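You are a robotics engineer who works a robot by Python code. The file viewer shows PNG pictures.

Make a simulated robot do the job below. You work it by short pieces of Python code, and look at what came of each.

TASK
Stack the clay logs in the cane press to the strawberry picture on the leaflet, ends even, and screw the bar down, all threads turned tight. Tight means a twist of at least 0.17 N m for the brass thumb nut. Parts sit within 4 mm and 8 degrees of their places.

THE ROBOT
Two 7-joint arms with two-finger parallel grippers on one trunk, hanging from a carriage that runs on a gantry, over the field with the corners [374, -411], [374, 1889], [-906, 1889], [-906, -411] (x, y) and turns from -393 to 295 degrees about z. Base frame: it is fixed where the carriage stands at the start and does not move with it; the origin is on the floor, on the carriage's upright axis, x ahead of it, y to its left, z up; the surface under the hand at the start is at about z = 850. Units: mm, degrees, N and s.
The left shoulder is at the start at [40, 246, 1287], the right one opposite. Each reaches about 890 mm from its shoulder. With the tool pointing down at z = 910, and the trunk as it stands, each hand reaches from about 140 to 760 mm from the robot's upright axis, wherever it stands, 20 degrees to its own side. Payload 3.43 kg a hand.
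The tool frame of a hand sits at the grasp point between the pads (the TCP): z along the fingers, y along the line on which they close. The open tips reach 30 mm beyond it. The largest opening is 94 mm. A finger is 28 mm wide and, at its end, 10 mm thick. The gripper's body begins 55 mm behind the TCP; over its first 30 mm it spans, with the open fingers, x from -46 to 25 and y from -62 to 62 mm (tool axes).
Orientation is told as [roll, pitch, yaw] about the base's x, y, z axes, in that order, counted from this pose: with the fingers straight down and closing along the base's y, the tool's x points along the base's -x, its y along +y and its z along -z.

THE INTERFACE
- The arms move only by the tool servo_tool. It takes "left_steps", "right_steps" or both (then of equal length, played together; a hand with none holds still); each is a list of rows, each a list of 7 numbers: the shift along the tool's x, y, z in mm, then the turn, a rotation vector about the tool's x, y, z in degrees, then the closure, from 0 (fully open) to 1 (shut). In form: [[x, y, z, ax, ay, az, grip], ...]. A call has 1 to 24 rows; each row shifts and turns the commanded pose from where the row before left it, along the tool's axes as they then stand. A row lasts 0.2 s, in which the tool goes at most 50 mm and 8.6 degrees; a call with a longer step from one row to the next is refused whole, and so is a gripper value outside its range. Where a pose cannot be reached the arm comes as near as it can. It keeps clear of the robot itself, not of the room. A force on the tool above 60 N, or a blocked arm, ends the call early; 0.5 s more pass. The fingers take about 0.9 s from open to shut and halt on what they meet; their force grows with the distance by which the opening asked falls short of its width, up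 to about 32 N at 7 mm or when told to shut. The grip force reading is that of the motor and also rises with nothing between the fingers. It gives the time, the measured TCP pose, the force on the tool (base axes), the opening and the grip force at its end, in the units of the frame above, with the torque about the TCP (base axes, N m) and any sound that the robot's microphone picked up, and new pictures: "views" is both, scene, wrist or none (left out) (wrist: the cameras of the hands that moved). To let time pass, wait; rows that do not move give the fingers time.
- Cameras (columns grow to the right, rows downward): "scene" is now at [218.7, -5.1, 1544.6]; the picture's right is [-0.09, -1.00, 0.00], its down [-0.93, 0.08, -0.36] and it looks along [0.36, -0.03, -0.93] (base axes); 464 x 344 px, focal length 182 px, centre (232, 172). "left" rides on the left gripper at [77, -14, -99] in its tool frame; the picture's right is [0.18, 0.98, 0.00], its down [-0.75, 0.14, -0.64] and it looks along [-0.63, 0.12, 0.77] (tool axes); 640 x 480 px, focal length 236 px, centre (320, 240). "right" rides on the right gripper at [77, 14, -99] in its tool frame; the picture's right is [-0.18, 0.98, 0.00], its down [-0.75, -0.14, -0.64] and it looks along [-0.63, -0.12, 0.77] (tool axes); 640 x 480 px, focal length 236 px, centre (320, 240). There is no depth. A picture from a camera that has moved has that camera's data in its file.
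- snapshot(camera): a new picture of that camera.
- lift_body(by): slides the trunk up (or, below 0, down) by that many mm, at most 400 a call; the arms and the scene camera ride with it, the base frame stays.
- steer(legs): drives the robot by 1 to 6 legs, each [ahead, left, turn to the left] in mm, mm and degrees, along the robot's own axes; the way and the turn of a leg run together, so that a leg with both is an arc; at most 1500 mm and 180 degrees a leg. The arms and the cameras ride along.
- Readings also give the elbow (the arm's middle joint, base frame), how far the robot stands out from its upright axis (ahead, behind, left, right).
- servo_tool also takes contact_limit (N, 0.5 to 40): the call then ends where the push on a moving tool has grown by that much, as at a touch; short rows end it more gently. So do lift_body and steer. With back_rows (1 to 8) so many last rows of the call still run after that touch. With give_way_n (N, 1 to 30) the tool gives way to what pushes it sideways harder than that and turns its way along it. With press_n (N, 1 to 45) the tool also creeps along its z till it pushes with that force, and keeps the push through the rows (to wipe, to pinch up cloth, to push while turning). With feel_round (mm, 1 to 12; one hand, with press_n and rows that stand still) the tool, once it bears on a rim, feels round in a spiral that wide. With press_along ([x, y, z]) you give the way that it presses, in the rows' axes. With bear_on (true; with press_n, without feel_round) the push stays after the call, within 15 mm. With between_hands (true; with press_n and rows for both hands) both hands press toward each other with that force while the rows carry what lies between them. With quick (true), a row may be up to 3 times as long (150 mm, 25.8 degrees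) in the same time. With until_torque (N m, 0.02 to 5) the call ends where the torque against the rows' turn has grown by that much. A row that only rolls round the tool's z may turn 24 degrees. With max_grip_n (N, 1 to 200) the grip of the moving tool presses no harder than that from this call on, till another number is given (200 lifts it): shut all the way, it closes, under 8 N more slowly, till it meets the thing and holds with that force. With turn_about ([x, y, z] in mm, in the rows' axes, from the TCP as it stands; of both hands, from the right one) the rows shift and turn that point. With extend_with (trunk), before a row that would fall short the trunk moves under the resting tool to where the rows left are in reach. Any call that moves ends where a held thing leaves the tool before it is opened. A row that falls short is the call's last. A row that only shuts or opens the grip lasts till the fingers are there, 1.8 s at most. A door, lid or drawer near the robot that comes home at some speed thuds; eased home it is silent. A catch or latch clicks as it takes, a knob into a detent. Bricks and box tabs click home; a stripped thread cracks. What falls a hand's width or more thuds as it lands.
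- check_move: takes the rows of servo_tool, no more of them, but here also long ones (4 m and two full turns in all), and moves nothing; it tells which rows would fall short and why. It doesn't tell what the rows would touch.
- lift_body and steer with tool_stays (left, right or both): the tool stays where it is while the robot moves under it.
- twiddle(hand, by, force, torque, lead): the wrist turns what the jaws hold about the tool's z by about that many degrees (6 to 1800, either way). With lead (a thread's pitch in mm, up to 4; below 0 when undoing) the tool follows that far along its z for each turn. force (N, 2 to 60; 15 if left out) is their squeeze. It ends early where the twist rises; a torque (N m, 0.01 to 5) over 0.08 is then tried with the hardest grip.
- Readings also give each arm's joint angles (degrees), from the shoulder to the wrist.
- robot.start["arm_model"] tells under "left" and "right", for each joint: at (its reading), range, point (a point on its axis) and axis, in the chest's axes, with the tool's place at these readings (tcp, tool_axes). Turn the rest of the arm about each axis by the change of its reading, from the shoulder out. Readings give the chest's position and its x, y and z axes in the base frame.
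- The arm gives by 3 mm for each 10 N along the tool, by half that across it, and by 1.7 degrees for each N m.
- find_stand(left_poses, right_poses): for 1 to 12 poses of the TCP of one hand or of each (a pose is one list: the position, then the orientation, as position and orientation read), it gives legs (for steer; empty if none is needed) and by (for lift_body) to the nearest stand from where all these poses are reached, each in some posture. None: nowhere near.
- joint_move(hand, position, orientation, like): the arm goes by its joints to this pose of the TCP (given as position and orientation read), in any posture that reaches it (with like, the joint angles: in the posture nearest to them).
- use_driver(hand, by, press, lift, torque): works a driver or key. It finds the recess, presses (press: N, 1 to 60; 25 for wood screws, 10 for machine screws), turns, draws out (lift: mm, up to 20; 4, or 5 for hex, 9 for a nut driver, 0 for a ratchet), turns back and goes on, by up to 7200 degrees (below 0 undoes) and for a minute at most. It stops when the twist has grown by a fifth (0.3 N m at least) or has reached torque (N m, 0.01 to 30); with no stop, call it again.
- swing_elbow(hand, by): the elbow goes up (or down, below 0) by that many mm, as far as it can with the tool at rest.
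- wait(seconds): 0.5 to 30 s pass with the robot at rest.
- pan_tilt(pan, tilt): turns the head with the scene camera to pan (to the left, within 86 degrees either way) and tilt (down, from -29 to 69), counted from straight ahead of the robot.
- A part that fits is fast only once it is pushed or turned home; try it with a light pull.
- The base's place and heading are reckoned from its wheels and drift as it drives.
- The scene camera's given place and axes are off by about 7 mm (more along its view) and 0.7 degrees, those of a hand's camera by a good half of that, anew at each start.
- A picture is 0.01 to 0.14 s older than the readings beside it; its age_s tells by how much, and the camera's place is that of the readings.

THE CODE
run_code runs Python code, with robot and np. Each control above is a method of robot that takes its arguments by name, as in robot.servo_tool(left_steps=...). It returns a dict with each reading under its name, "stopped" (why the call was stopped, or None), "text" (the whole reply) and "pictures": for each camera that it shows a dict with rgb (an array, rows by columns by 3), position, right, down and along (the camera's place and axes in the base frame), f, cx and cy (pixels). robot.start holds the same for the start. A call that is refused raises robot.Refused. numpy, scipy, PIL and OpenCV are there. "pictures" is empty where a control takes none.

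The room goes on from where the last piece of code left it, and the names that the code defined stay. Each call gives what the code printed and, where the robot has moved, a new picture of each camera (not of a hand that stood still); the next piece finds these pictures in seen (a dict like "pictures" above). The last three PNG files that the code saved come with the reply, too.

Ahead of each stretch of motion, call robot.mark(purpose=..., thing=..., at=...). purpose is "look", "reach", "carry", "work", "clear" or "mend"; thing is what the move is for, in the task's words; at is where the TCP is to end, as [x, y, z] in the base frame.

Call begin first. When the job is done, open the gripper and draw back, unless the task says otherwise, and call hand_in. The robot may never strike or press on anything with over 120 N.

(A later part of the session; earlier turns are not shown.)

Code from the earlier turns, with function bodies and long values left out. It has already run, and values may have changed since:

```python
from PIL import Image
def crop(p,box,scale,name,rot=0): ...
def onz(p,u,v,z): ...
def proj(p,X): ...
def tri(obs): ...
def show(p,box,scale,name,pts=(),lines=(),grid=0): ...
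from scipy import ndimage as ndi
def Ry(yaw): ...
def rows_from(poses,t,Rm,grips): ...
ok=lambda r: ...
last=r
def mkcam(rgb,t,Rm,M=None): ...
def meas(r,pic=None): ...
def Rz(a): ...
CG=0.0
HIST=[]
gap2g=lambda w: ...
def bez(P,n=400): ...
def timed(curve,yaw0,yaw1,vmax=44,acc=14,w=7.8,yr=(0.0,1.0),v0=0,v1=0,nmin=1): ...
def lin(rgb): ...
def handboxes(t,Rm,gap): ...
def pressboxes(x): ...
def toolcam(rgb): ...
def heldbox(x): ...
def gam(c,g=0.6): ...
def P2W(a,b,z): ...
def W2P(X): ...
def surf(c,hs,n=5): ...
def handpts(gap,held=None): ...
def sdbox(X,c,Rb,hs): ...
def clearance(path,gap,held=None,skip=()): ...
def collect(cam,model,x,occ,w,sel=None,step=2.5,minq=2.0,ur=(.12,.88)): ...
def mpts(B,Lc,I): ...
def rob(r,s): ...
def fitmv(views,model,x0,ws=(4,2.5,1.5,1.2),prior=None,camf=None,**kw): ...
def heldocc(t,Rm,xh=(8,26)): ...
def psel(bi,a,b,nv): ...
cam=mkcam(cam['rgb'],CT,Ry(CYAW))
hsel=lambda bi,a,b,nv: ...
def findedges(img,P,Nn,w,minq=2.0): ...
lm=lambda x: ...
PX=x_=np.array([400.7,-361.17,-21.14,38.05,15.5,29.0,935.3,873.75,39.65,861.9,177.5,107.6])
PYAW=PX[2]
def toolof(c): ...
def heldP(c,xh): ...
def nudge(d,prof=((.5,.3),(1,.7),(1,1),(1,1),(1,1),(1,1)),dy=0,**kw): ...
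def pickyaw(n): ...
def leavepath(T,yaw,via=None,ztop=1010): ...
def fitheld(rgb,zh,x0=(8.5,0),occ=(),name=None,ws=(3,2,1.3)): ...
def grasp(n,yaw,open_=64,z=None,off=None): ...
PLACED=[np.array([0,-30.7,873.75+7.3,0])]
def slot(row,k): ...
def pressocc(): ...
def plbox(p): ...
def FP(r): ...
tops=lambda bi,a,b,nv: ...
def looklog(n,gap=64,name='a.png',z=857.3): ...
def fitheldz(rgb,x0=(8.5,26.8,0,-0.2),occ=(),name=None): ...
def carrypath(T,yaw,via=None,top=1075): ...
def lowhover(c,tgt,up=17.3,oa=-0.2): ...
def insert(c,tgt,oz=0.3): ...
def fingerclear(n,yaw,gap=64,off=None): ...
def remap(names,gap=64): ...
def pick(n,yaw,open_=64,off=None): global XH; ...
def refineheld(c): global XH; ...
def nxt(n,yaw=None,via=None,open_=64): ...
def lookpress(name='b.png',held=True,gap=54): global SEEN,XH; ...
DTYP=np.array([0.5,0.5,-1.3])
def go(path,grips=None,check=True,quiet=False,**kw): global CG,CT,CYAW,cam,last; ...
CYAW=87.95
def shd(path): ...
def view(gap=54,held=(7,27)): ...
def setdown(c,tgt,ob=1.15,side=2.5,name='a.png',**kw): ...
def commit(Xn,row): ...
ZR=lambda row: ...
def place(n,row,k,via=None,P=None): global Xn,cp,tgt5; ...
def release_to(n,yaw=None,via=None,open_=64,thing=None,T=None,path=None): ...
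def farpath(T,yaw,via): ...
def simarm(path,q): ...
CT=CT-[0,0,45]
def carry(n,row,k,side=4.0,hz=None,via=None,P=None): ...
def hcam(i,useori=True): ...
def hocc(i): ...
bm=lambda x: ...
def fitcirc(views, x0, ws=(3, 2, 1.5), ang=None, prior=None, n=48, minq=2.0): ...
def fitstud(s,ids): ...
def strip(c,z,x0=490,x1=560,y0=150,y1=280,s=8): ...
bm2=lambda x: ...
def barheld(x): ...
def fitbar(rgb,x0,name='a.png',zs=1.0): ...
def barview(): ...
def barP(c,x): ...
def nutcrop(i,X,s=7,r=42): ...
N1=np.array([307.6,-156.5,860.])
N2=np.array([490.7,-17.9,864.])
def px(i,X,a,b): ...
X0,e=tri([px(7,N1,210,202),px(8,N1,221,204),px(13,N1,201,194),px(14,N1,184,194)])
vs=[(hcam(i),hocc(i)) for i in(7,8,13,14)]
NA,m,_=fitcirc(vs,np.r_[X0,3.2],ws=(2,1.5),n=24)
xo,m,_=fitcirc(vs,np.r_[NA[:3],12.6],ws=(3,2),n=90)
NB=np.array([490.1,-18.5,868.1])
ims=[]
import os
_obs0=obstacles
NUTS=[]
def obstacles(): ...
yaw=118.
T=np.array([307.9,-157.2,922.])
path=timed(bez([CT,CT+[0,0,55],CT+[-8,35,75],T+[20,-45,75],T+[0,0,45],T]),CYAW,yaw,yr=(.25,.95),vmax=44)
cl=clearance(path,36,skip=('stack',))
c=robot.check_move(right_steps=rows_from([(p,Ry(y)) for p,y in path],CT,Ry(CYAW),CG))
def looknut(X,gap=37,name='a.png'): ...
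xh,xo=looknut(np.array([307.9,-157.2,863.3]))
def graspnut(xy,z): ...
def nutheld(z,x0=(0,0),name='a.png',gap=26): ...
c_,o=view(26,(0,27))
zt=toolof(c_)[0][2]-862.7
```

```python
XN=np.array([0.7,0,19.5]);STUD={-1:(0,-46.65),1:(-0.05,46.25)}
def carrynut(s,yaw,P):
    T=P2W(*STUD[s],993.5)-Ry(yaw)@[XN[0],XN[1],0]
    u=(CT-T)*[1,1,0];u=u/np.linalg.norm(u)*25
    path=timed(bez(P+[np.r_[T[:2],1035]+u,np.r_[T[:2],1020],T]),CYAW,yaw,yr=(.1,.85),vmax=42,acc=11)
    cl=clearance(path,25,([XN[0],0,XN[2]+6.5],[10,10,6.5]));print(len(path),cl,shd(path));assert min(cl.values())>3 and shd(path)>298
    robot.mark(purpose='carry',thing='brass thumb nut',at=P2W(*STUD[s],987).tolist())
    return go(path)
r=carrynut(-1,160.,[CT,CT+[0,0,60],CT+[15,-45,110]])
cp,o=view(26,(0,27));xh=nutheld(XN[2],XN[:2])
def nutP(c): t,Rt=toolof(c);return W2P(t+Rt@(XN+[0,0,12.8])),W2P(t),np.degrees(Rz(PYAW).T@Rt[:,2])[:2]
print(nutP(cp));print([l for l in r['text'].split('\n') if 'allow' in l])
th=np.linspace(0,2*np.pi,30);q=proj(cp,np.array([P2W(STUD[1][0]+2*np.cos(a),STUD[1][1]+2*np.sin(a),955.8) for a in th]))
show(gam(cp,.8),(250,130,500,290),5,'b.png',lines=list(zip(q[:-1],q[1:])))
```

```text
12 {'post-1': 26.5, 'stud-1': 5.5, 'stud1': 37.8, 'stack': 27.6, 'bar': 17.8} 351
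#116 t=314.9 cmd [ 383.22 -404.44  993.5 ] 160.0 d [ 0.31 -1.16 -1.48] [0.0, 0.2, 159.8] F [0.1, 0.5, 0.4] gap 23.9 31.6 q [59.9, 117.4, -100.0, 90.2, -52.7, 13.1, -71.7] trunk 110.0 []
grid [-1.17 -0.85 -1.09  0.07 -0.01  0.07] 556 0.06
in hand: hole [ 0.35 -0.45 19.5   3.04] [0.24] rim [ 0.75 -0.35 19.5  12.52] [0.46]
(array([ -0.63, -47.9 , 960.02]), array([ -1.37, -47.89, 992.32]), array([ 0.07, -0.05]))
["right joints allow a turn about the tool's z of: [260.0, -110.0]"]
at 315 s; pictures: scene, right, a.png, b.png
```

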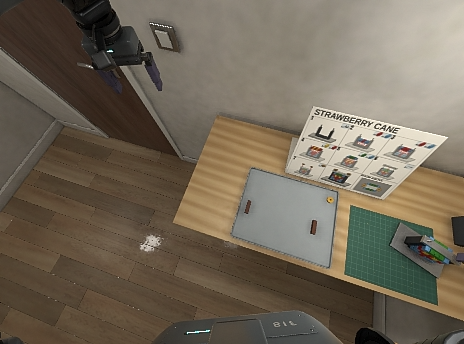

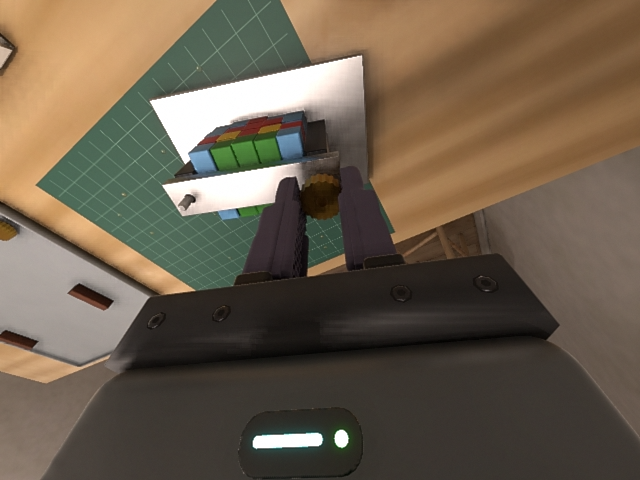

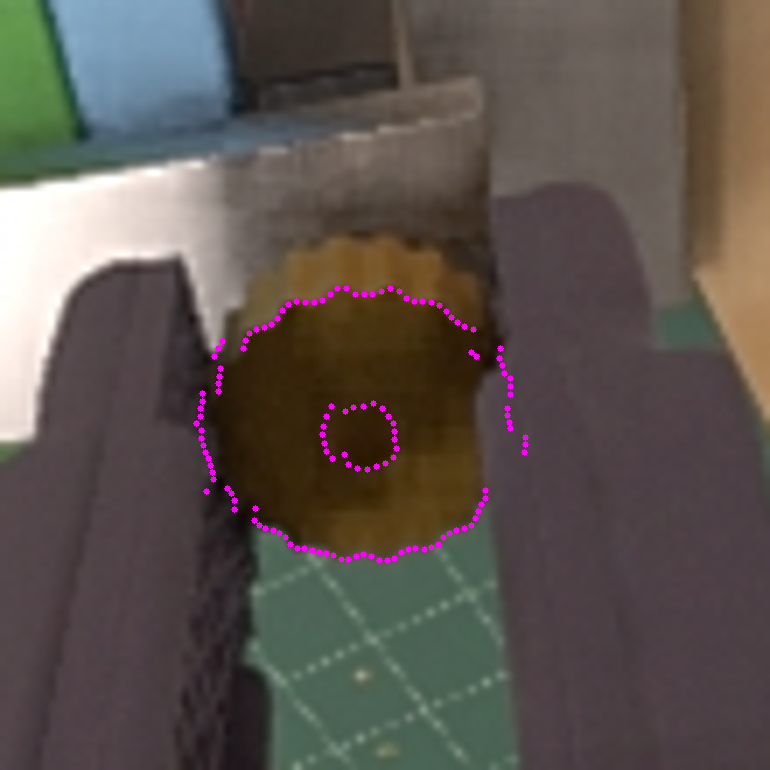

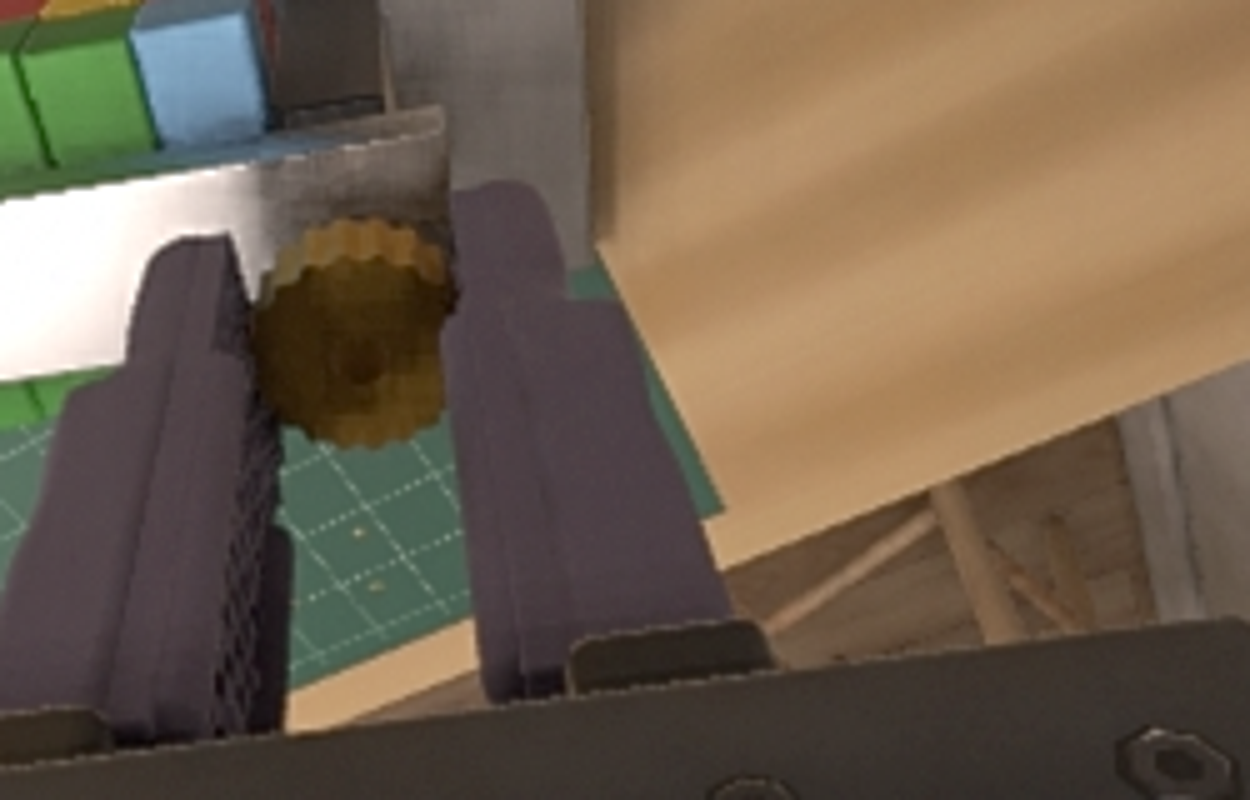

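```python
x2,m,_=fitcirc([(cp,[])],np.r_[P2W(*STUD[1],955.8),2.0],ws=(2.5,1.5),n=24,prior=lambda x:[(x[2]-955.8)*50]);print('left stud tip',W2P(x2[:3]),x2[3],m)
x,D=fitmv([(cp,o+[plbox(p) for p in PLACED]+[obstacles()['bar']])],lambda x:pressboxes(np.r_[x,PX[3:]]),PX[:3],sel=psel);print('press',x,PX[:3],D[0]['med'])
assert np.abs(x-PX[:3]).max()<0.6
e=np.array([0.65,1.3,0])
zs=[0.4,1.2,2.2,3.2,4,4.8,5.6,6.4,7.2,8,8.8,9.6]
r=go([(CT+Rz(PYAW)@np.r_[e[:2]*min(1,(i+1)/2),-z],CYAW) for i,z in enumerate(zs)],contact_limit=3)
print(FP(r),r['right_moment']);cp,o=view(26,(0,27));print(nutP(cp))
```

```text
left stud tip [ -0.3   46.81 955.8 ] 2.3911031540283445 [0.3]
press [ 400.76 -361.28  -21.04] [ 400.7  -361.17  -21.14] 0.16
#117 t=317.6 cmd [ 384.29 -403.46  983.9 ] 160.0 d [-0.56  0.91 -1.98] [0.0, 0.2, 159.8] F [-0.2, 0.6, -0.2] gap 23.9 31.8 q [60.1, 116.4, -101.5, 89.8, -51.2, 12.8, -71.1] trunk 110.0 []
[-0.4   0.49 -0.2 ] [0.03, 0.0, -0.02]
grid [-1.08 -0.26 -1.13  0.13  0.01  0.08] 547 0.06
(array([  0.01, -46.09, 950.31]), array([ -0.76, -46.06, 982.61]), array([ 0.12, -0.08]))
at 318 s; pictures: scene, right
```

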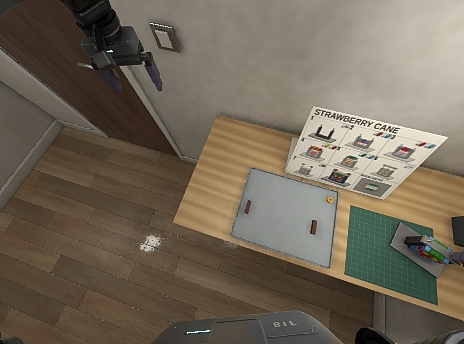

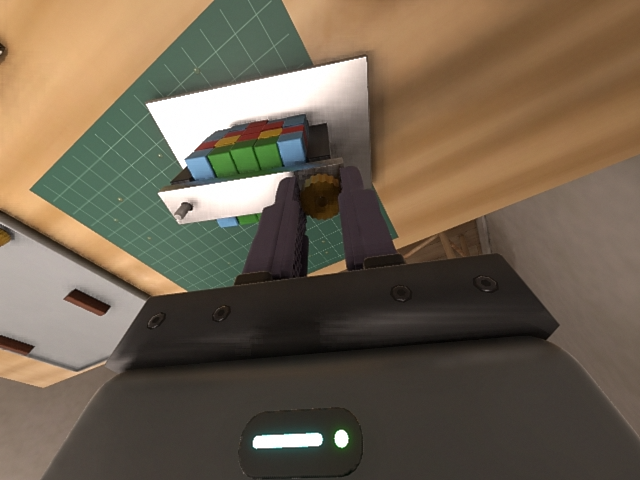

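```python
xh=nutheld(XN[2],XN[:2])
e=np.array([0.1,-0.35,0])
zs=[0.6,1.3,2,2.7,3.4,4.1,4.8,5.5,6.2,6.9,7.5]
r=go([(CT+Rz(PYAW)@np.r_[e[:2]*min(1,(i+1)/2),-z],CYAW) for i,z in enumerate(zs)],contact_limit=3)
print(FP(r),r['right_moment']);cp,o=view(26,(0,27));print(nutP(cp))
```

```text
in hand: hole [ 0.3   0.17 19.5   2.83] [0.28] rim [ 0.74 -0.5  19.5  12.59] [0.49]
#118 t=319.1 cmd [ 383.6  -404.18  980.6 ] 159.8 d [ 0.5  0.5 -1.3] [0.1, 0.2, 159.8] F [0.4, -0.6, -0.6] gap 23.9 32.0 q [60.1, 116.2, -102.0, 89.6, -50.7, 12.8, -71.1] trunk 110.0 []
STOPPED/SHORT stopped in row 5 (right hand): the force on the tool changed by as much as was asked; the commanded pose now lies on the row's line, as far along as the tool got ['clock: 319.1', 'right_position: [383.5, -403.1, 978.9]', 'right_orientation: [0.1, 0.2, 159.8]', 'right_ft_force: [0.4, -0.6, -0.6]', 'right_moment: [-0.01, 0.03, -0.04]', 'right_finger_gap: 23.9', 'right_finger_force: 32.0', 'right_joint angles: [60.1, 116.2, -102.0, 89.6, -50.7, 12.8, -71.1]', 'right_elbow: [166.1, -307.6, 1412.0]', "right joints allow a turn about the tool's z of: [260.0, -110.0]", 'trunk travel left (down, up): [-671.0, 110.0]', 'robot x, y, heading: [15.8, 237.3, 22.2]', 'stands out: [661.0, 152.0, 389.0, 821.0]', 'chest position: [17.7, 237.0, 1357.8]', 'chest axes: [[0.9262, 0.3771, -0.0001], [-0.3771, 0.9262, -0.0001], [0.0, 0.0001, 1.0]]', 'head pan, tilt: [-4.9, 68.8]', "stopped in row 5 (right hand): the force on the tool changed by as much as was asked; the commanded pose now lies on the row's line, as far along as the tool got"]
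[ 0.59 -0.42 -0.6 ] [-0.01, 0.03, -0.04]
grid [-0.68  0.11 -0.24  0.15  0.12 -0.03] 542 0.06
(array([ -0.12, -46.77, 947.88]), array([ -0.9 , -46.73, 980.18]), array([ 0.14, -0.1 ]))
at 319 s; pictures: scene, a.png
```

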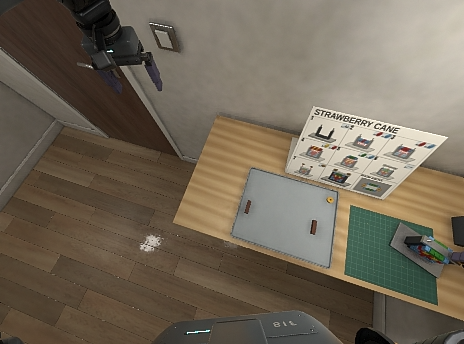

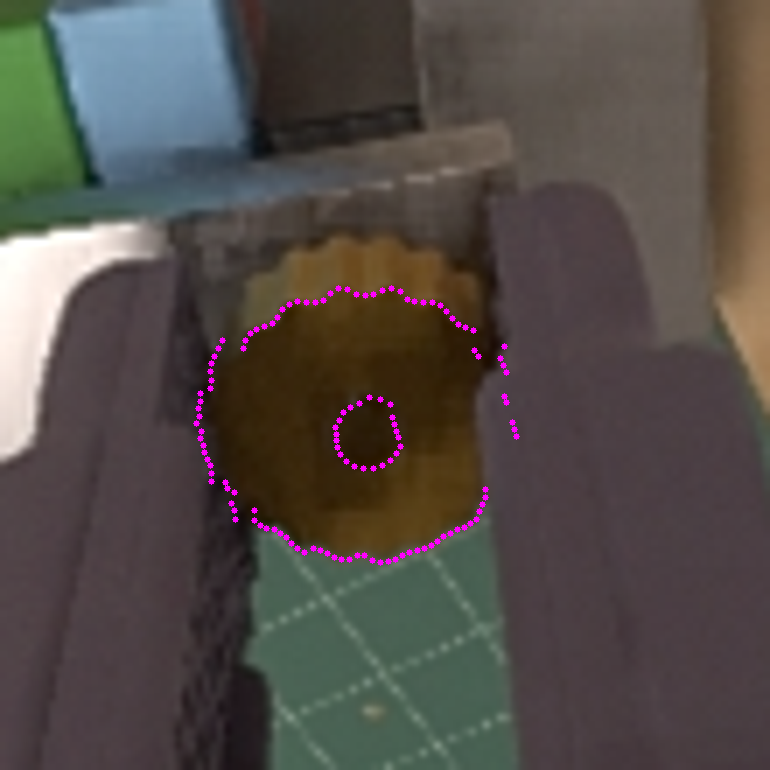

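```python
def after(r,yaw):
    global CT,CYAW,last,cam
    last=r;pic=robot.snapshot(camera='right')['pictures']['right'];tm,Rm=meas(r,pic)
    CYAW=yaw+((r['right_orientation'][2]-yaw+180)%360-180);CT=tm-DTYP*[0,0,.6]
    HIST.append(dict(CT=CT.copy(),yaw=CYAW,r={k:v for k,v in r.items() if k!='pictures'},pic=pic,tm=tm));cam=mkcam(pic['rgb'],CT,Ry(CYAW))
    print([l for l in r['text'].split('\n') if not l.startswith(('left','chest','robot','stands','head'))])
robot.mark(purpose='work',thing='brass thumb nut',at=P2W(*STUD[-1],975.5).tolist())
def startthread(total=230):
    try:
        n=14;rows=[[0,0,0,0,0,0,1.]]+[[0,0,0,0,0,total/n,1.]]*n
        return robot.servo_tool(right_steps=rows,press_n=4,turn_about=[float(XN[0]),float(XN[1]),0],until_torque=0.15,views='wrist'),total
    except robot.Refused as e:
        print('refused',e);rows=[[0,0,0,0,0,8.5,1.]]*24
        return robot.servo_tool(right_steps=rows,press_n=4,turn_about=[float(XN[0]),float(XN[1]),0],until_torque=0.15,views='wrist'),204
r,tot=startthread();after(r,CYAW-tot)
cp,o=view(26,(0,27));print(nutP(cp));xh=nutheld(XN[2],XN[:2])
```

```text
['clock: 322.6', 'right_position: [385.2, -403.7, 978.7]', 'right_orientation: [-0.1, -0.1, -70.4]', 'right_ft_force: [-3.1, -3.0, 3.1]', 'right_moment: [0.02, -0.04, 0.04]', 'right_finger_gap: 23.6', 'right_finger_force: 31.9', 'right_joint angles: [92.9, 119.9, -111.5, 84.7, -71.0, 0.1, 147.8]', 'right_elbow: [131.4, -312.9, 1336.8]', "right joints allow a turn about the tool's z of: [30.0, -360.0]", 'trunk travel left (down, up): [-671.0, 110.0]']
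grid [-0.65 -0.96 -0.41 -0.06 -0.05 -0.14] 206 0.02
(array([ -0.1 , -46.69, 947.18]), array([  0.4 , -47.15, 979.48]), array([-0.08, -0.12]))
in hand: hole [ 0.68 -0.08 19.5   3.24] [0.04] rim [ 0.73  0.04 19.5  12.49] [0.42]
at 323 s; pictures: scene, right, a.png
```

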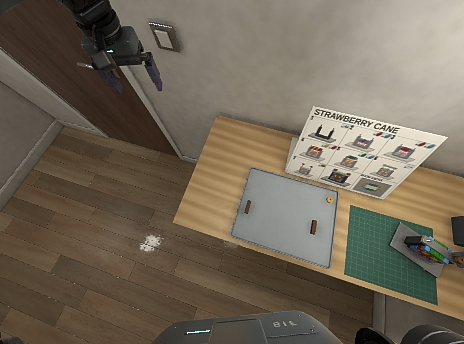

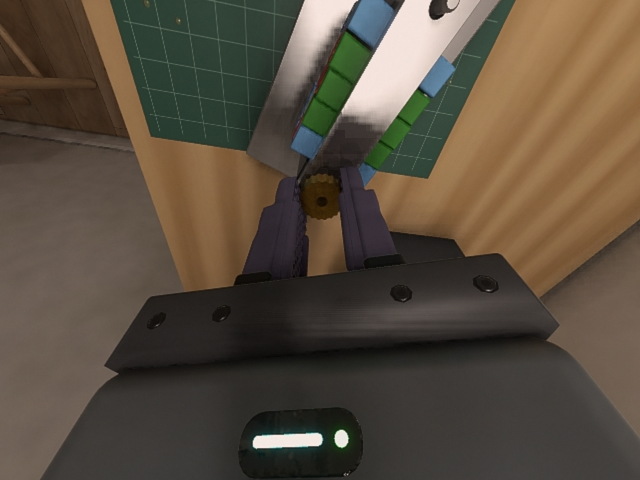

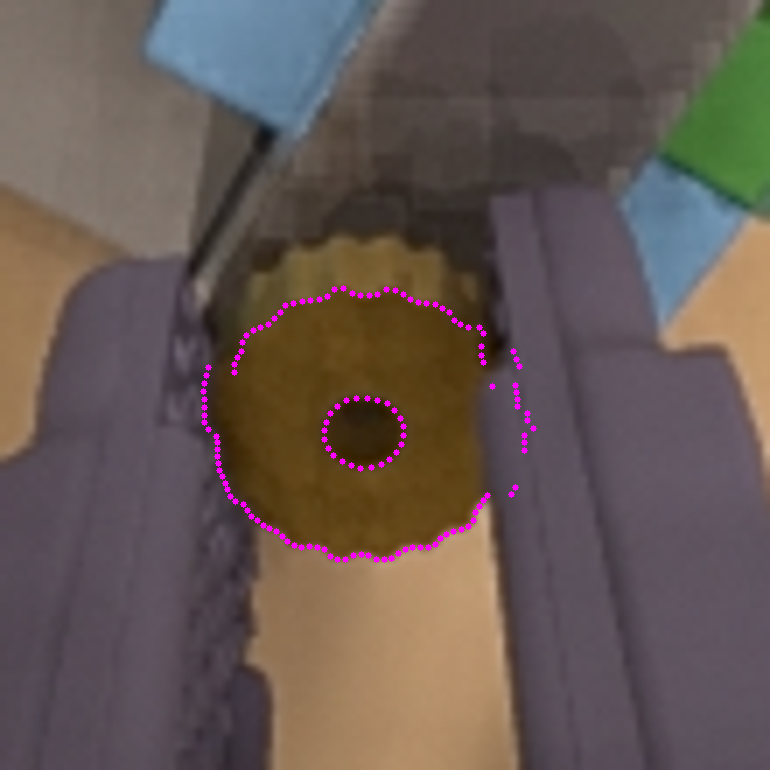

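```python
def regrip(shiftP,back=139.):
    global CG
    g=gap2g(34);sh=Ry(CYAW).T@(Rz(PYAW)@np.array(shiftP,float));n=7
    rows=[[0,0,0,0,0,0,g],[float(sh[0]),float(sh[1]),float(sh[2]),0,0,-5,g]]+[[0,0,0,0,0,-(back-5)/n,g]]*n
    r=robot.servo_tool(right_steps=rows,views='wrist');CG=g;after(r,CYAW+back);return r
r=regrip([-0.8,-0.45,1.6])
cp,o=view(34,(0,27));t,Rt=toolof(cp);print('TCP',W2P(t))
def nutworld(c,s,z,name='a.png',gap=34):
    o=handboxes(*toolof(c),gap+3);X=P2W(*STUD[s],z)
    xh,m,Q=fitcirc([(c,o)],np.r_[X,3.25],ws=(3,2,1.5),n=24,prior=lambda x:(x[:2]-X[:2])*30)
    xo,m2,Q2=fitcirc([(c,o)],np.r_[X,12.55],ws=(3,2),n=120,prior=lambda x:(x[:2]-X[:2])*30)
    print('nut top z: hole',xh[2:],m,'rim',xo[2:],m2);show(gam(c,.8),(260,130,390,260),7,name,pts=list(Q[0])+list(Q2[0]));return xo[2]
zt=nutworld(cp,-1,960)
```

```text
['clock: 325.2', 'right_position: [383.6, -402.7, 979.4]', 'right_orientation: [0.0, 0.0, 69.1]', 'right_ft_force: [0.1, -0.3, 0.5]', 'right_moment: [0.02, 0.0, -0.01]', 'right_finger_gap: 33.2', 'right_finger_force: 0.0', 'right_joint angles: [65.5, 116.6, -103.7, 88.6, -54.4, 11.5, 17.5]', 'right_elbow: [156.6, -311.4, 1402.2]', "right joints allow a turn about the tool's z of: [170.0, -250.0]", 'trunk travel left (down, up): [-671.0, 110.0]']
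grid [ 0.4  -1.26 -0.58 -0.05  0.16 -0.05] 468 0.05
TCP [ -0.18 -46.89 979.87]
nut top z: hole [959.67   3.27] [0.09] rim [959.76  12.38] [0.36]
at 325 s; pictures: scene, right, a.png
```

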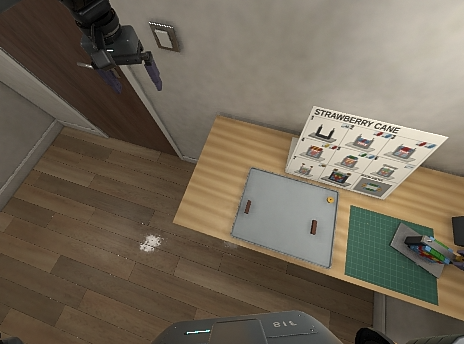

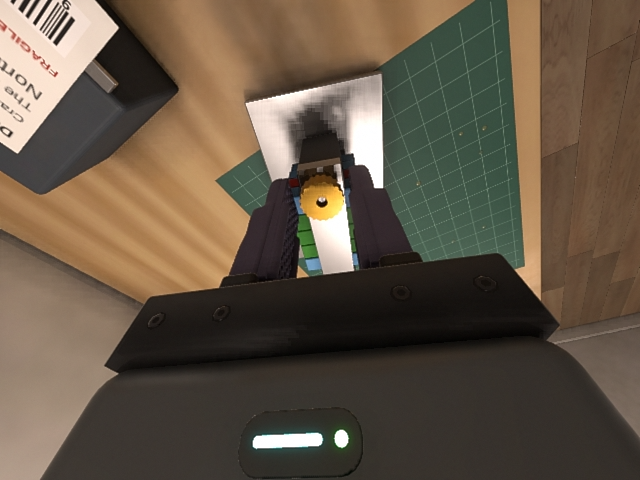

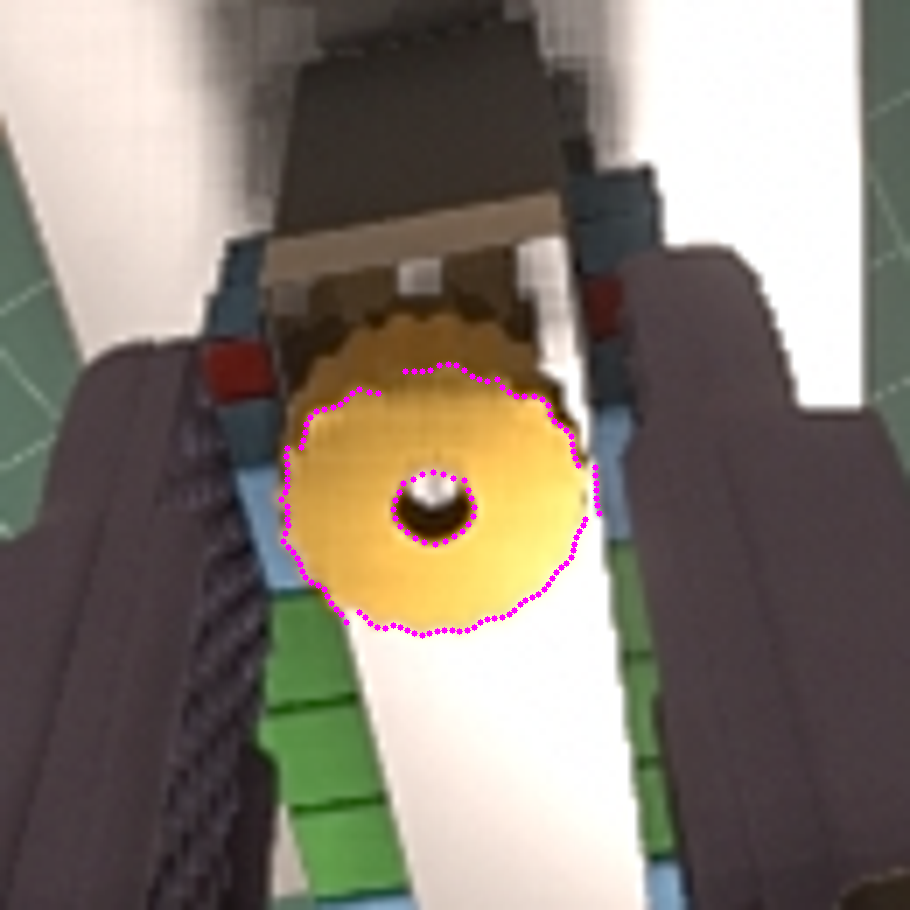

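```python
r=robot.twiddle(hand='right',by=1800,force=15,torque=0.25,lead=1.0);after(r,CYAW)
print({k:v for k,v in r.items() if not k.startswith(('left','right_','chest','robot','stands','head','text','pictures'))})
```

```text
['clock: 384.7', 'right_position: [383.2, -404.6, 976.3]', 'right_orientation: [0.1, 0.0, -80.7]', 'right_ft_force: [0.1, 0.0, -0.4]', 'right_mean force: [0.07, 0.2, 0.14]', 'right_moment: [-0.01, -0.01, 0.01]', 'right_finger_gap: 37.0', 'right_finger_force: 0.0', 'right_joint angles: [51.8, 115.2, -99.3, 89.9, -45.2, 15.2, 172.5]', 'right_elbow: [180.4, -308.8, 1428.2]', 'trunk travel left (down, up): [-670.0, 111.0]', 'fingers rolled: 1050.0', 'strokes: 7']
{'stopped': None, 'clock': 384.7, 'trunk travel left (down, up)': [-670.0, 111.0], 'fingers rolled': 1050.0, 'strokes': 7}
at 385 s; pictures: scene, right
```

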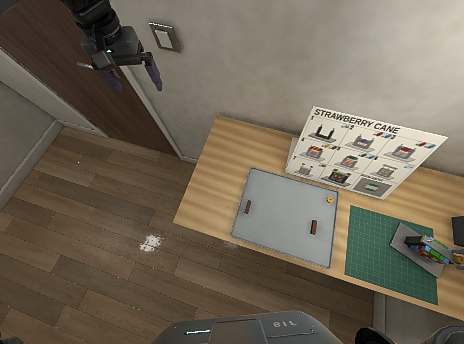

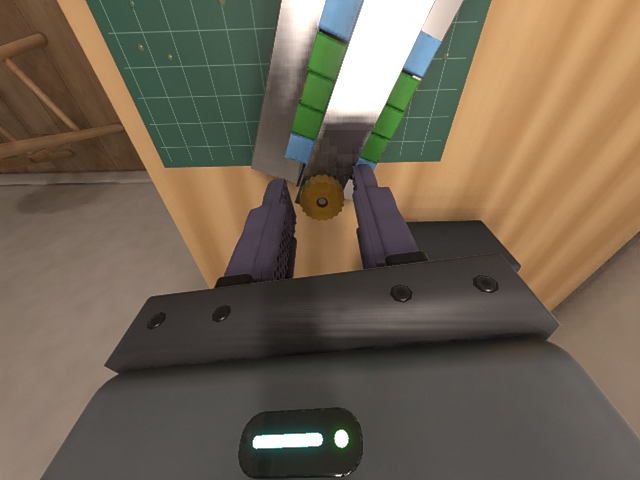

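```python
cp,o=view(37,(0,27));t,Rt=toolof(cp);print('TCP',W2P(t))
zt=nutworld(cp,-1,956.8,gap=37)
```

```text
grid [-0.45 -0.39 -0.13 -0.08  0.08 -0.11] 252 0.03
TCP [ -0.14 -46.68 976.79]
nut top z: hole [956.9    3.36] [0.19] rim [956.91  12.56] [0.36]
at 385 s; pictures: a.png
```

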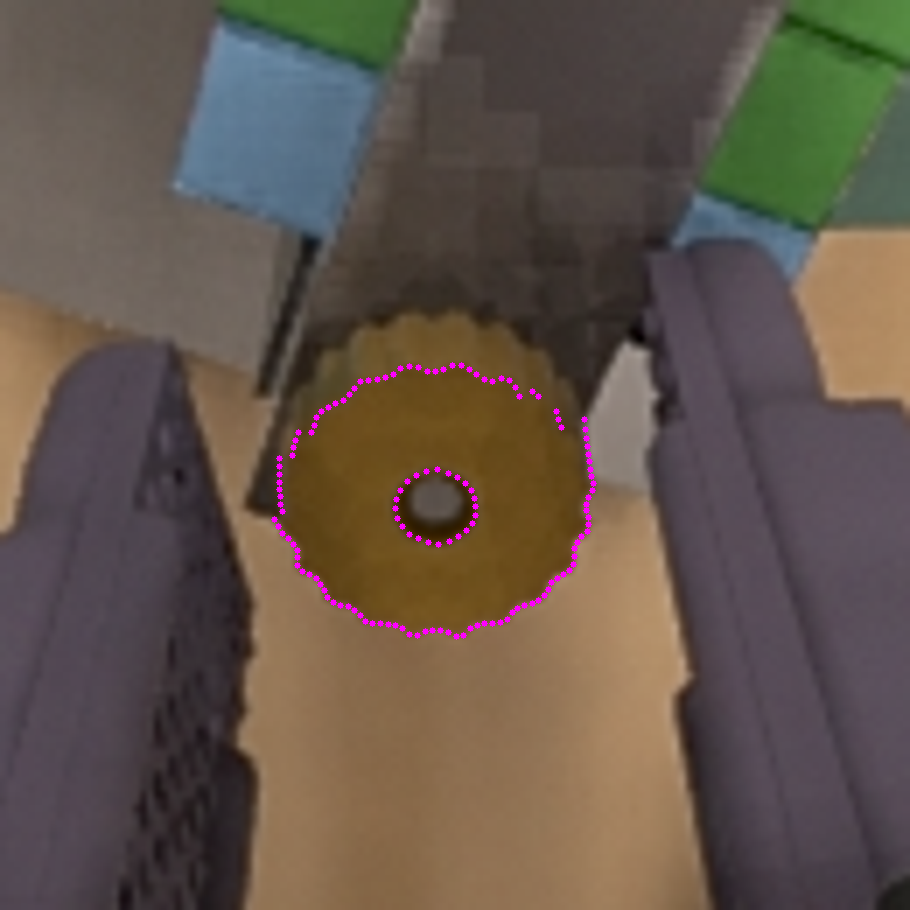

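```python
def windback(back=150.):
    global CG
    CG=gap2g(last['right_finger_gap']);n=7
    r=robot.servo_tool(right_steps=[[0,0,0,0,0,-back/n,CG]]*n,views='none');after(r,CYAW+back)
windback()
r=robot.twiddle(hand='right',by=900,force=15,torque=0.25,lead=1.0);after(r,CYAW)
```

```text
['clock: 386.6', 'right_position: [383.1, -404.3, 976.5]', 'right_orientation: [0.2, -0.1, 69.8]', 'right_ft_force: [-0.7, -0.2, -0.9]', 'right_moment: [-0.03, 0.0, 0.0]', 'right_finger_gap: 37.0', 'right_finger_force: 0.1', 'right_joint angles: [17.7, 115.2, -86.0, 92.3, -23.1, 22.1, 35.2]', 'right_elbow: [235.5, -284.3, 1469.1]', "right joints allow a turn about the tool's z of: [150.0, -250.0]", 'trunk travel left (down, up): [-670.0, 111.0]']
['clock: 411.2', 'right_position: [383.4, -404.9, 975.8]', 'right_orientation: [0.2, 0.1, 99.4]', 'right_ft_force: [0.6, -0.1, -0.1]', 'right_mean force: [-0.15, -0.01, -0.14]', 'right_moment: [-0.01, 0.02, -0.03]', 'right_finger_gap: 37.2', 'right_finger_force: 0.1', 'right_joint angles: [9.3, 115.6, -82.7, 92.6, -17.3, 22.7, 9.0]', 'right_elbow: [253.2, -275.5, 1475.8]', 'trunk travel left (down, up): [-671.0, 110.0]', 'fingers rolled: 204.0', 'strokes: 4', 'stopped: the twist at the wrist rose to the torque asked for']
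at 411 s; pictures: scene, right
```

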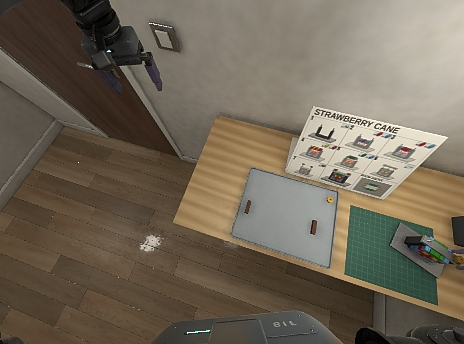

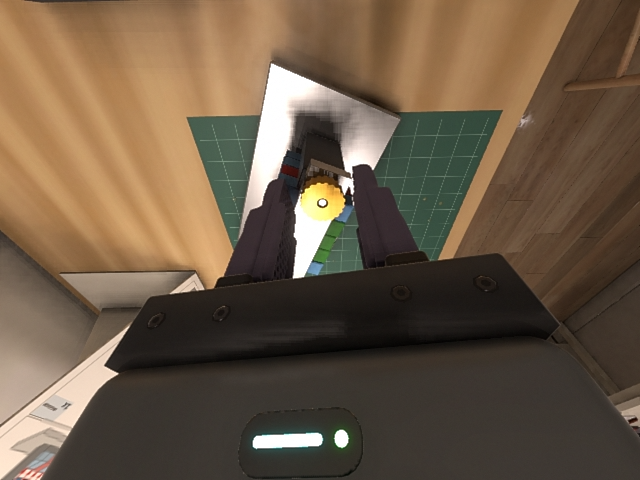

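```python
cp,o=view(37,(0,27));t,Rt=toolof(cp);print('TCP',W2P(t))
zt=nutworld(cp,-1,956.2,gap=37)
NUTS=[-1]
x,D=fitmv([(cp,o+[plbox(p) for p in PLACED]+[obstacles()['bar'],obstacles()['nut-1']])],lambda x:pressboxes(np.r_[x,PX[3:]]),PX[:3],sel=psel);print('press',x,PX[:3],D[0]['med'])
xb,D=fitmv([(hcam(i),hocc(i)+[(P2W(0,-46.5,955),Rz(PYAW),np.array([14,14,10.]))]) for i in(116,117,119,121)],lambda x:[(P2W(x[0],x[1],x[3]-4),Rz(PYAW+x[2]),np.array([13,60,4.]))],[0,0,0,943.2],sel=tops,ws=(3,2,1.5));print('bar',xb,[d['med'] for d in D])
print([i for i in range(116,len(HIST)) if 'grid' in HIST[i]])
```

```text
grid [ 1.18  0.62  0.41  0.18  0.3  -0.16] 208 0.05
TCP [  0.18 -46.81 976.28]
nut top z: hole [957.82   2.74] [0.23] rim [956.73  12.54] [0.36]
press [ 400.63 -361.19  -21.2 ] [ 400.7  -361.17  -21.14] 0.14
bar [ -0.41  -0.71  -0.29 943.22] [0.1, 0.15, 0.37, 0.42]
[116, 117, 118, 119, 120, 121, 123]
at 411 s; pictures: a.png
```

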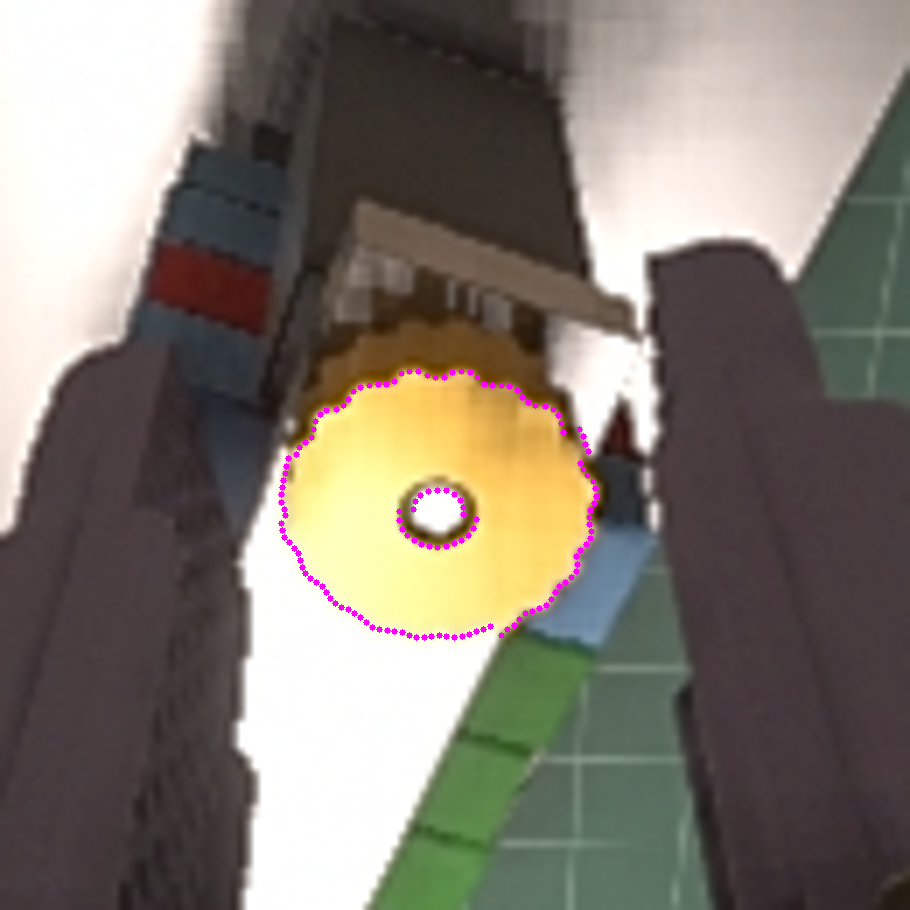

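```python
CT=t+[-0.1,0,0.3];CG=gap2g(37)
yaw=95.;T=np.array([490.1,-18.5,927.])
path=timed(bez([CT,CT+[0,0,50],CT+[20,50,60],[450,-170,1010],T+[-8,-30,50],T+[0,0,35],T]),CYAW,yaw,yr=(.25,.95),vmax=44)
cl=clearance(path,37,skip=('stack',));print(len(path),cl,shd(path));assert min(cl.values())>2.5 and shd(path)>298
robot.mark(purpose='reach',thing='brass thumb nut',at=[490.1,-18.5,888.5])
r=go(path)
xh,xo=looknut(np.array([490.1,-18.5,868.2]))
```

```text
14 {'post-1': 14.2, 'stud-1': 13.9, 'stud1': 30.7, 'bar': 5.5, 'nut-1': 1.5} 393
Traceback (most recent call last):
  File "code110", line 5, in <module>
    cl=clearance(path,37,skip=('stack',));print(len(path),cl,shd(path));assert min(cl.values())>2.5 and shd(path)>298
                                                                               ^^^^^^^^^^^^^^^^^^^^^^^^^^^^^^^^^^^^^^
AssertionError
at 411 s; pictures: none, as the robot has not moved
```

```python
print(CT,CYAW,CG,NUTS)
yaw=95.;T=np.array([490.1,-18.5,927.])
path=timed(bez([CT,CT+[0,0,35],CT+[0,0,55],CT+[20,50,60],[450,-170,1010],T+[-8,-30,50],T+[0,0,35],T]),CYAW,yaw,yr=(.25,.95),vmax=44)
print(len(path))
for p in path: print(np.round(p[0],1),round(p[1],1))
```

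```text
[ 383.89 -404.9   976.58] 99.4 0.6068012752391073 [-1]
14
[ 383.9 -404.9  983.1] 99.4
[ 385.1 -401.4 1002. ] 99.4
[ 393.3 -375.4 1017.5] 99.4
[ 405.  -335.3 1020.2] 99.3
[ 416.4 -294.5 1017.9] 98.9
[ 427.6 -253.9 1013.3] 98.5
[ 438.5 -213.4 1007.1] 98.0
[ 449.3 -173.1  999.7] 97.4
[ 459.9 -133.1  990.9] 96.9
[470.4 -93.4 980.2] 96.3
[480.5 -55.1 966.5] 95.8
[487.5 -28.2 950.1] 95.4
[490.  -19.  933.5] 95.1
[490.1 -18.5 927. ] 95.0
at 411 s; pictures: none, as the robot has not moved
```

```python
cl=clearance(path,37);print(cl,shd(path))
cl2=clearance(path,37,skip=('nut-1',));assert min(cl2.values())>3 and cl['nut-1']>1.0 and shd(path)>298
robot.mark(purpose='reach',thing='brass thumb nut',at=[490.1,-18.5,888.5])
r=go(path)
xh,xo=looknut(np.array([490.1,-18.5,868.2]))
```

```text
{'post-1': 14.3, 'stud-1': 14.2, 'stud1': 34.5, 'stack': 15.3, 'bar': 5.5, 'nut-1': 2.1} 393
#124 t=414.5 cmd [490.1 -18.5 927. ] 95.0 d [-0.94  1.18 -0.63] [0.0, -0.1, 95.3] F [0.8, -1.0, -0.6] gap 37.2 0.0 q [21.6, 72.9, -41.5, 111.2, -78.0, -21.6, 44.9] trunk 110.0 []
hole [491.45 -19.32 868.2    3.18] [0.04] rim [491.42 -19.15 868.2   12.49] [0.27]
at 414 s; pictures: scene, right, a.png
```

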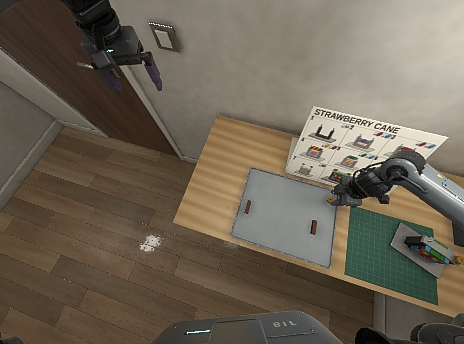

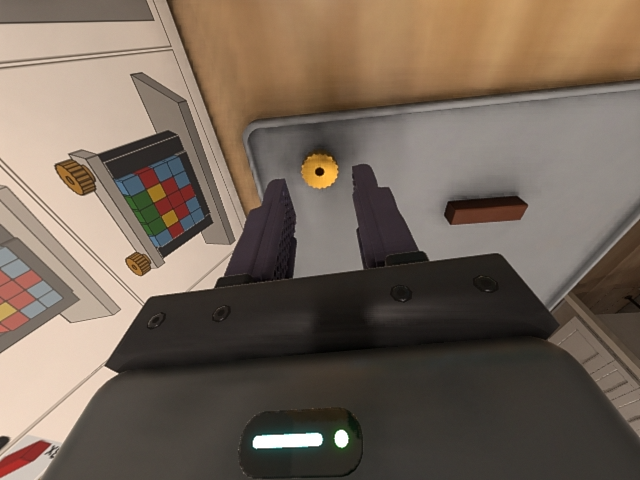

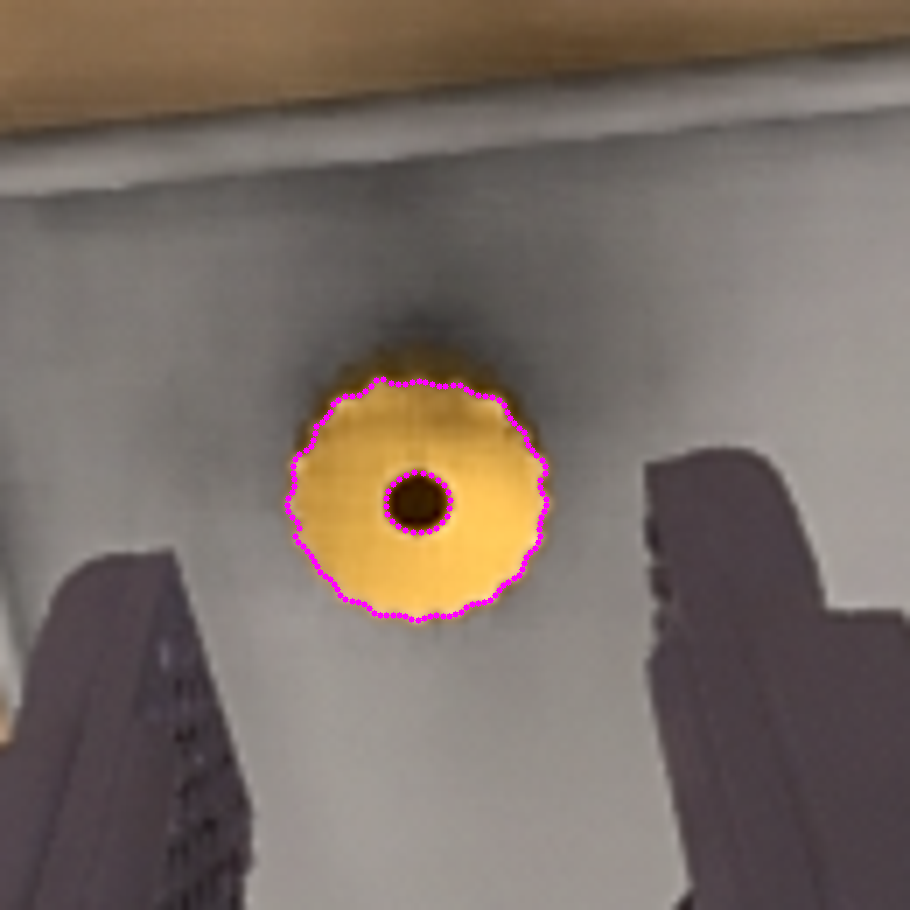

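```python
xy=(xh[:2]+xo[:2])/2
robot.mark(purpose='reach',thing='brass thumb nut',at=[float(xy[0]),float(xy[1]),888.6])
r=graspnut(xy,888.6)
XN=nutheld(19.5)
```

```text
#125 t=416.5 cmd [491.44 -19.23 888.6 ] 95.0 d [-2.72  0.35 -1.35] [0.1, -0.1, 95.3] F [0.7, -0.7, 0.5] gap 23.5 32.0 q [22.3, 70.9, -47.4, 106.3, -71.8, -23.5, 40.6] trunk 110.0 []
in hand: hole [ 0.14  0.06 19.5   3.22] [0.05] rim [ 0.23  0.06 19.5  12.49] [0.4]
at 417 s; pictures: scene, right, a.png
```

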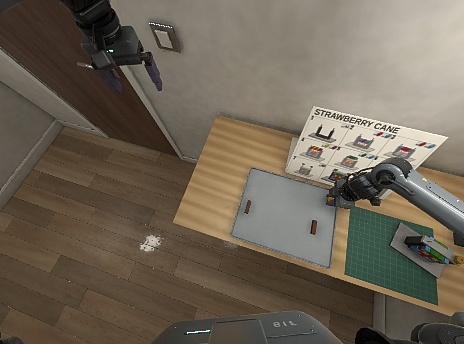

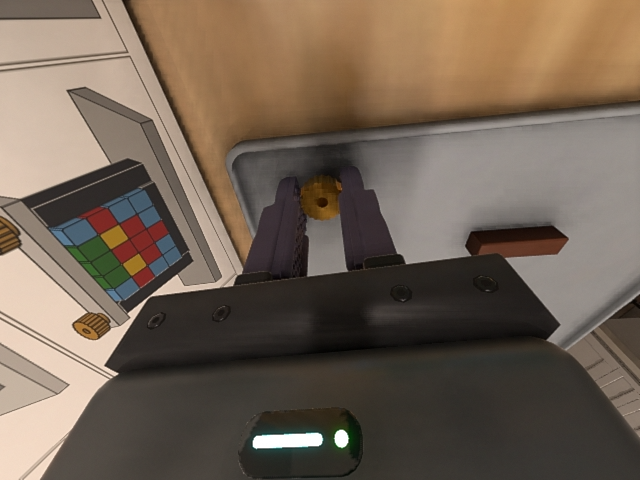

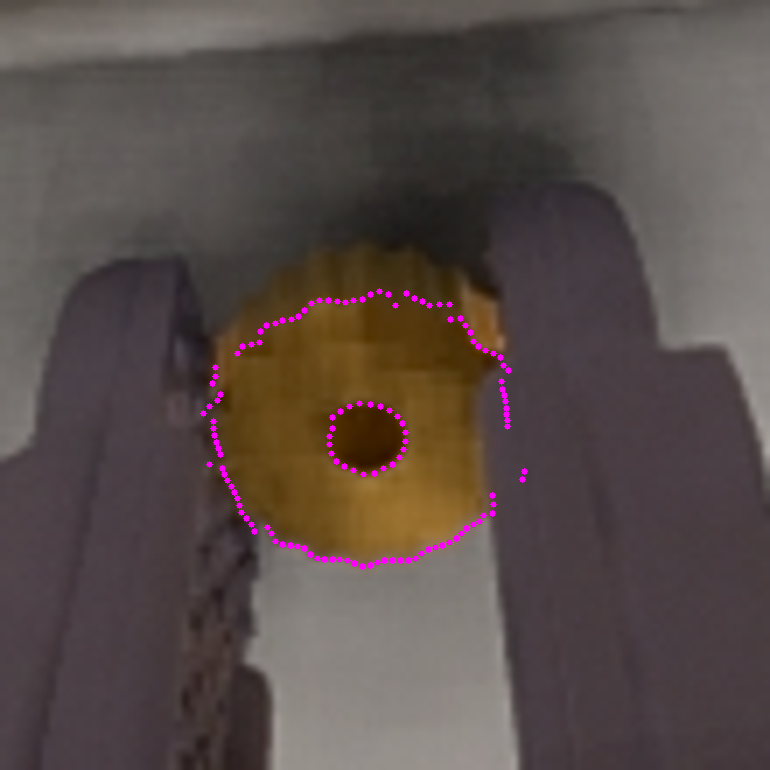

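```python
XN=np.array([0.15,0,19.5])
print(list(obstacles().keys()))
_CT,_CY=CT.copy(),CYAW
CT=P2W(*STUD[1],976.);CYAW=170.
print('sweep',clearance([(CT,y) for y in np.arange(160,-200,-10.)],37))
CT,CYAW=_CT,_CY
r=carrynut(1,160.,[CT,CT+[0,0,60],CT+[-15,-35,120]])
cp,o=view(26,(0,27));print(nutP(cp))
```

```text
['post-1', 'stud-1', 'post1', 'stud1', 'stack', 'leaflet', 'wall', 'bar', 'nut-1']
sweep {'post1': 11.6, 'stud1': 14.0, 'stack': 12.6, 'bar': 2.8, 'nut-1': 38.3}
14 {'post1': 26.5, 'stud1': 5.5, 'stack': 27.6, 'leaflet': 39.0, 'bar': 17.8} 392
#126 t=419.7 cmd [ 417.19 -317.96  993.5 ] 160.0 d [-0.31 -0.69 -0.57] [0.3, -0.1, 160.3] F [-0.7, 0.4, -1.1] gap 23.7 31.5 q [16.1, 117.7, -73.3, 105.1, -32.0, 13.7, -47.7] trunk 110.0 []
grid [ 0.26  0.11 -0.75 -0.13  0.5  -0.12] 506 0.04
(array([ -0.32,  45.32, 960.63]), array([ -0.37,  45.47, 992.93]), array([-0.18, -0.28]))
at 420 s; pictures: scene, right
```

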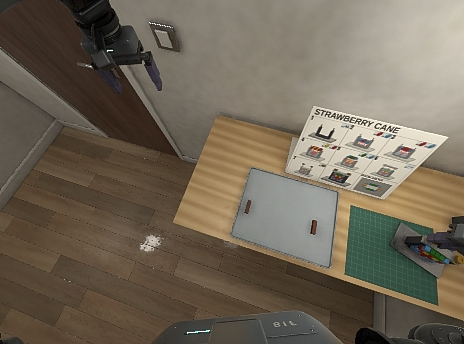

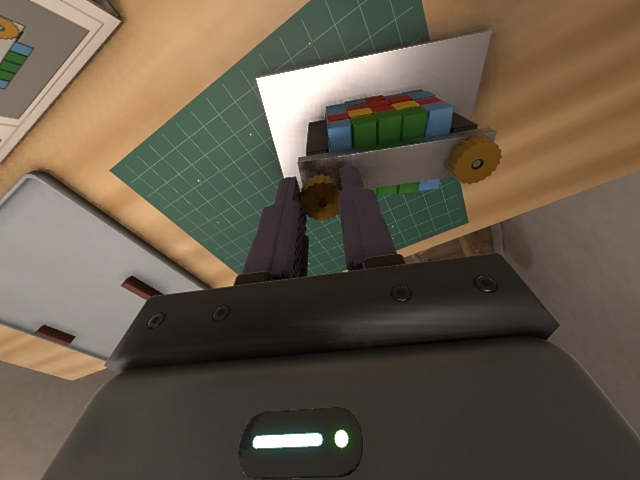

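```python
T0=CT+Rz(PYAW)@np.array([0.25,0.6,0.])
zs=[992.,990.5,989.5,988.7,987.9,987.1,986.3,985.4,984.4,983.4,982.5,981.7,980.9,980.2,979.5,978.8,978.1]
path=[(np.r_[T0[:2],z],CYAW) for z in zs]
robot.mark(purpose='carry',thing='brass thumb nut',at=[float(T0[0]),float(T0[1]),980.])
r=go(path,contact_limit=3)
cp,o=view(26,(0,27));print(nutP(cp));nutheld(19.5)
```

```text
#127 t=423.0 cmd [ 417.46 -317.54  981.48] 160.2 d [ 0.5  0.5 -1.3] [0.3, -0.1, 160.2] F [-0.5, -0.5, -0.3] gap 23.3 32.1 q [15.7, 116.0, -73.6, 104.2, -31.5, 12.7, -47.6] trunk 111.0 []
STOPPED/SHORT stopped in row 14 (right hand): the force on the tool changed by as much as was asked; the commanded pose now lies on the row's line, as far along as the tool got ['clock: 423.0', 'right_position: [418.1, -316.6, 980.4]', 'right_orientation: [0.3, -0.1, 160.2]', 'right_ft_force: [-0.5, -0.5, -0.3]', 'right_moment: [-0.05, -0.01, -0.02]', 'right_finger_gap: 23.3', 'right_finger_force: 32.1', 'right_joint angles: [15.7, 116.0, -73.6, 104.2, -31.5, 12.7, -47.6]', 'right_elbow: [242.6, -277.4, 1475.5]', "right joints allow a turn about the tool's z of: [230.0, -160.0]", 'trunk travel left (down, up): [-670.0, 111.0]', 'robot x, y, heading: [15.8, 237.3, 22.2]', 'stands out: [661.0, 94.0, 389.0, 754.0]', 'chest position: [18.2, 238.9, 1356.7]', 'chest axes: [[0.9262, 0.3771, -0.0001], [-0.3771, 0.9262, 0.0], [0.0001, 0.0001, 1.0]]', 'head pan, tilt: [-4.9, 68.8]', "stopped in row 14 (right hand): the force on the tool changed by as much as was asked; the commanded pose now lies on the row's line, as far along as the tool got"]
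grid [ 0.47  0.44 -0.6  -0.06  0.37  0.11] 492 0.03
(array([  0.05,  46.37, 948.67]), array([ -0.04,  46.55, 980.97]), array([-0.11, -0.34]))
in hand: hole [ 0.51  0.13 19.5   3.15] [0.17] rim [ 0.57 -0.18 19.5  12.4 ] [0.41]
at 423 s; pictures: scene, right, a.png
```

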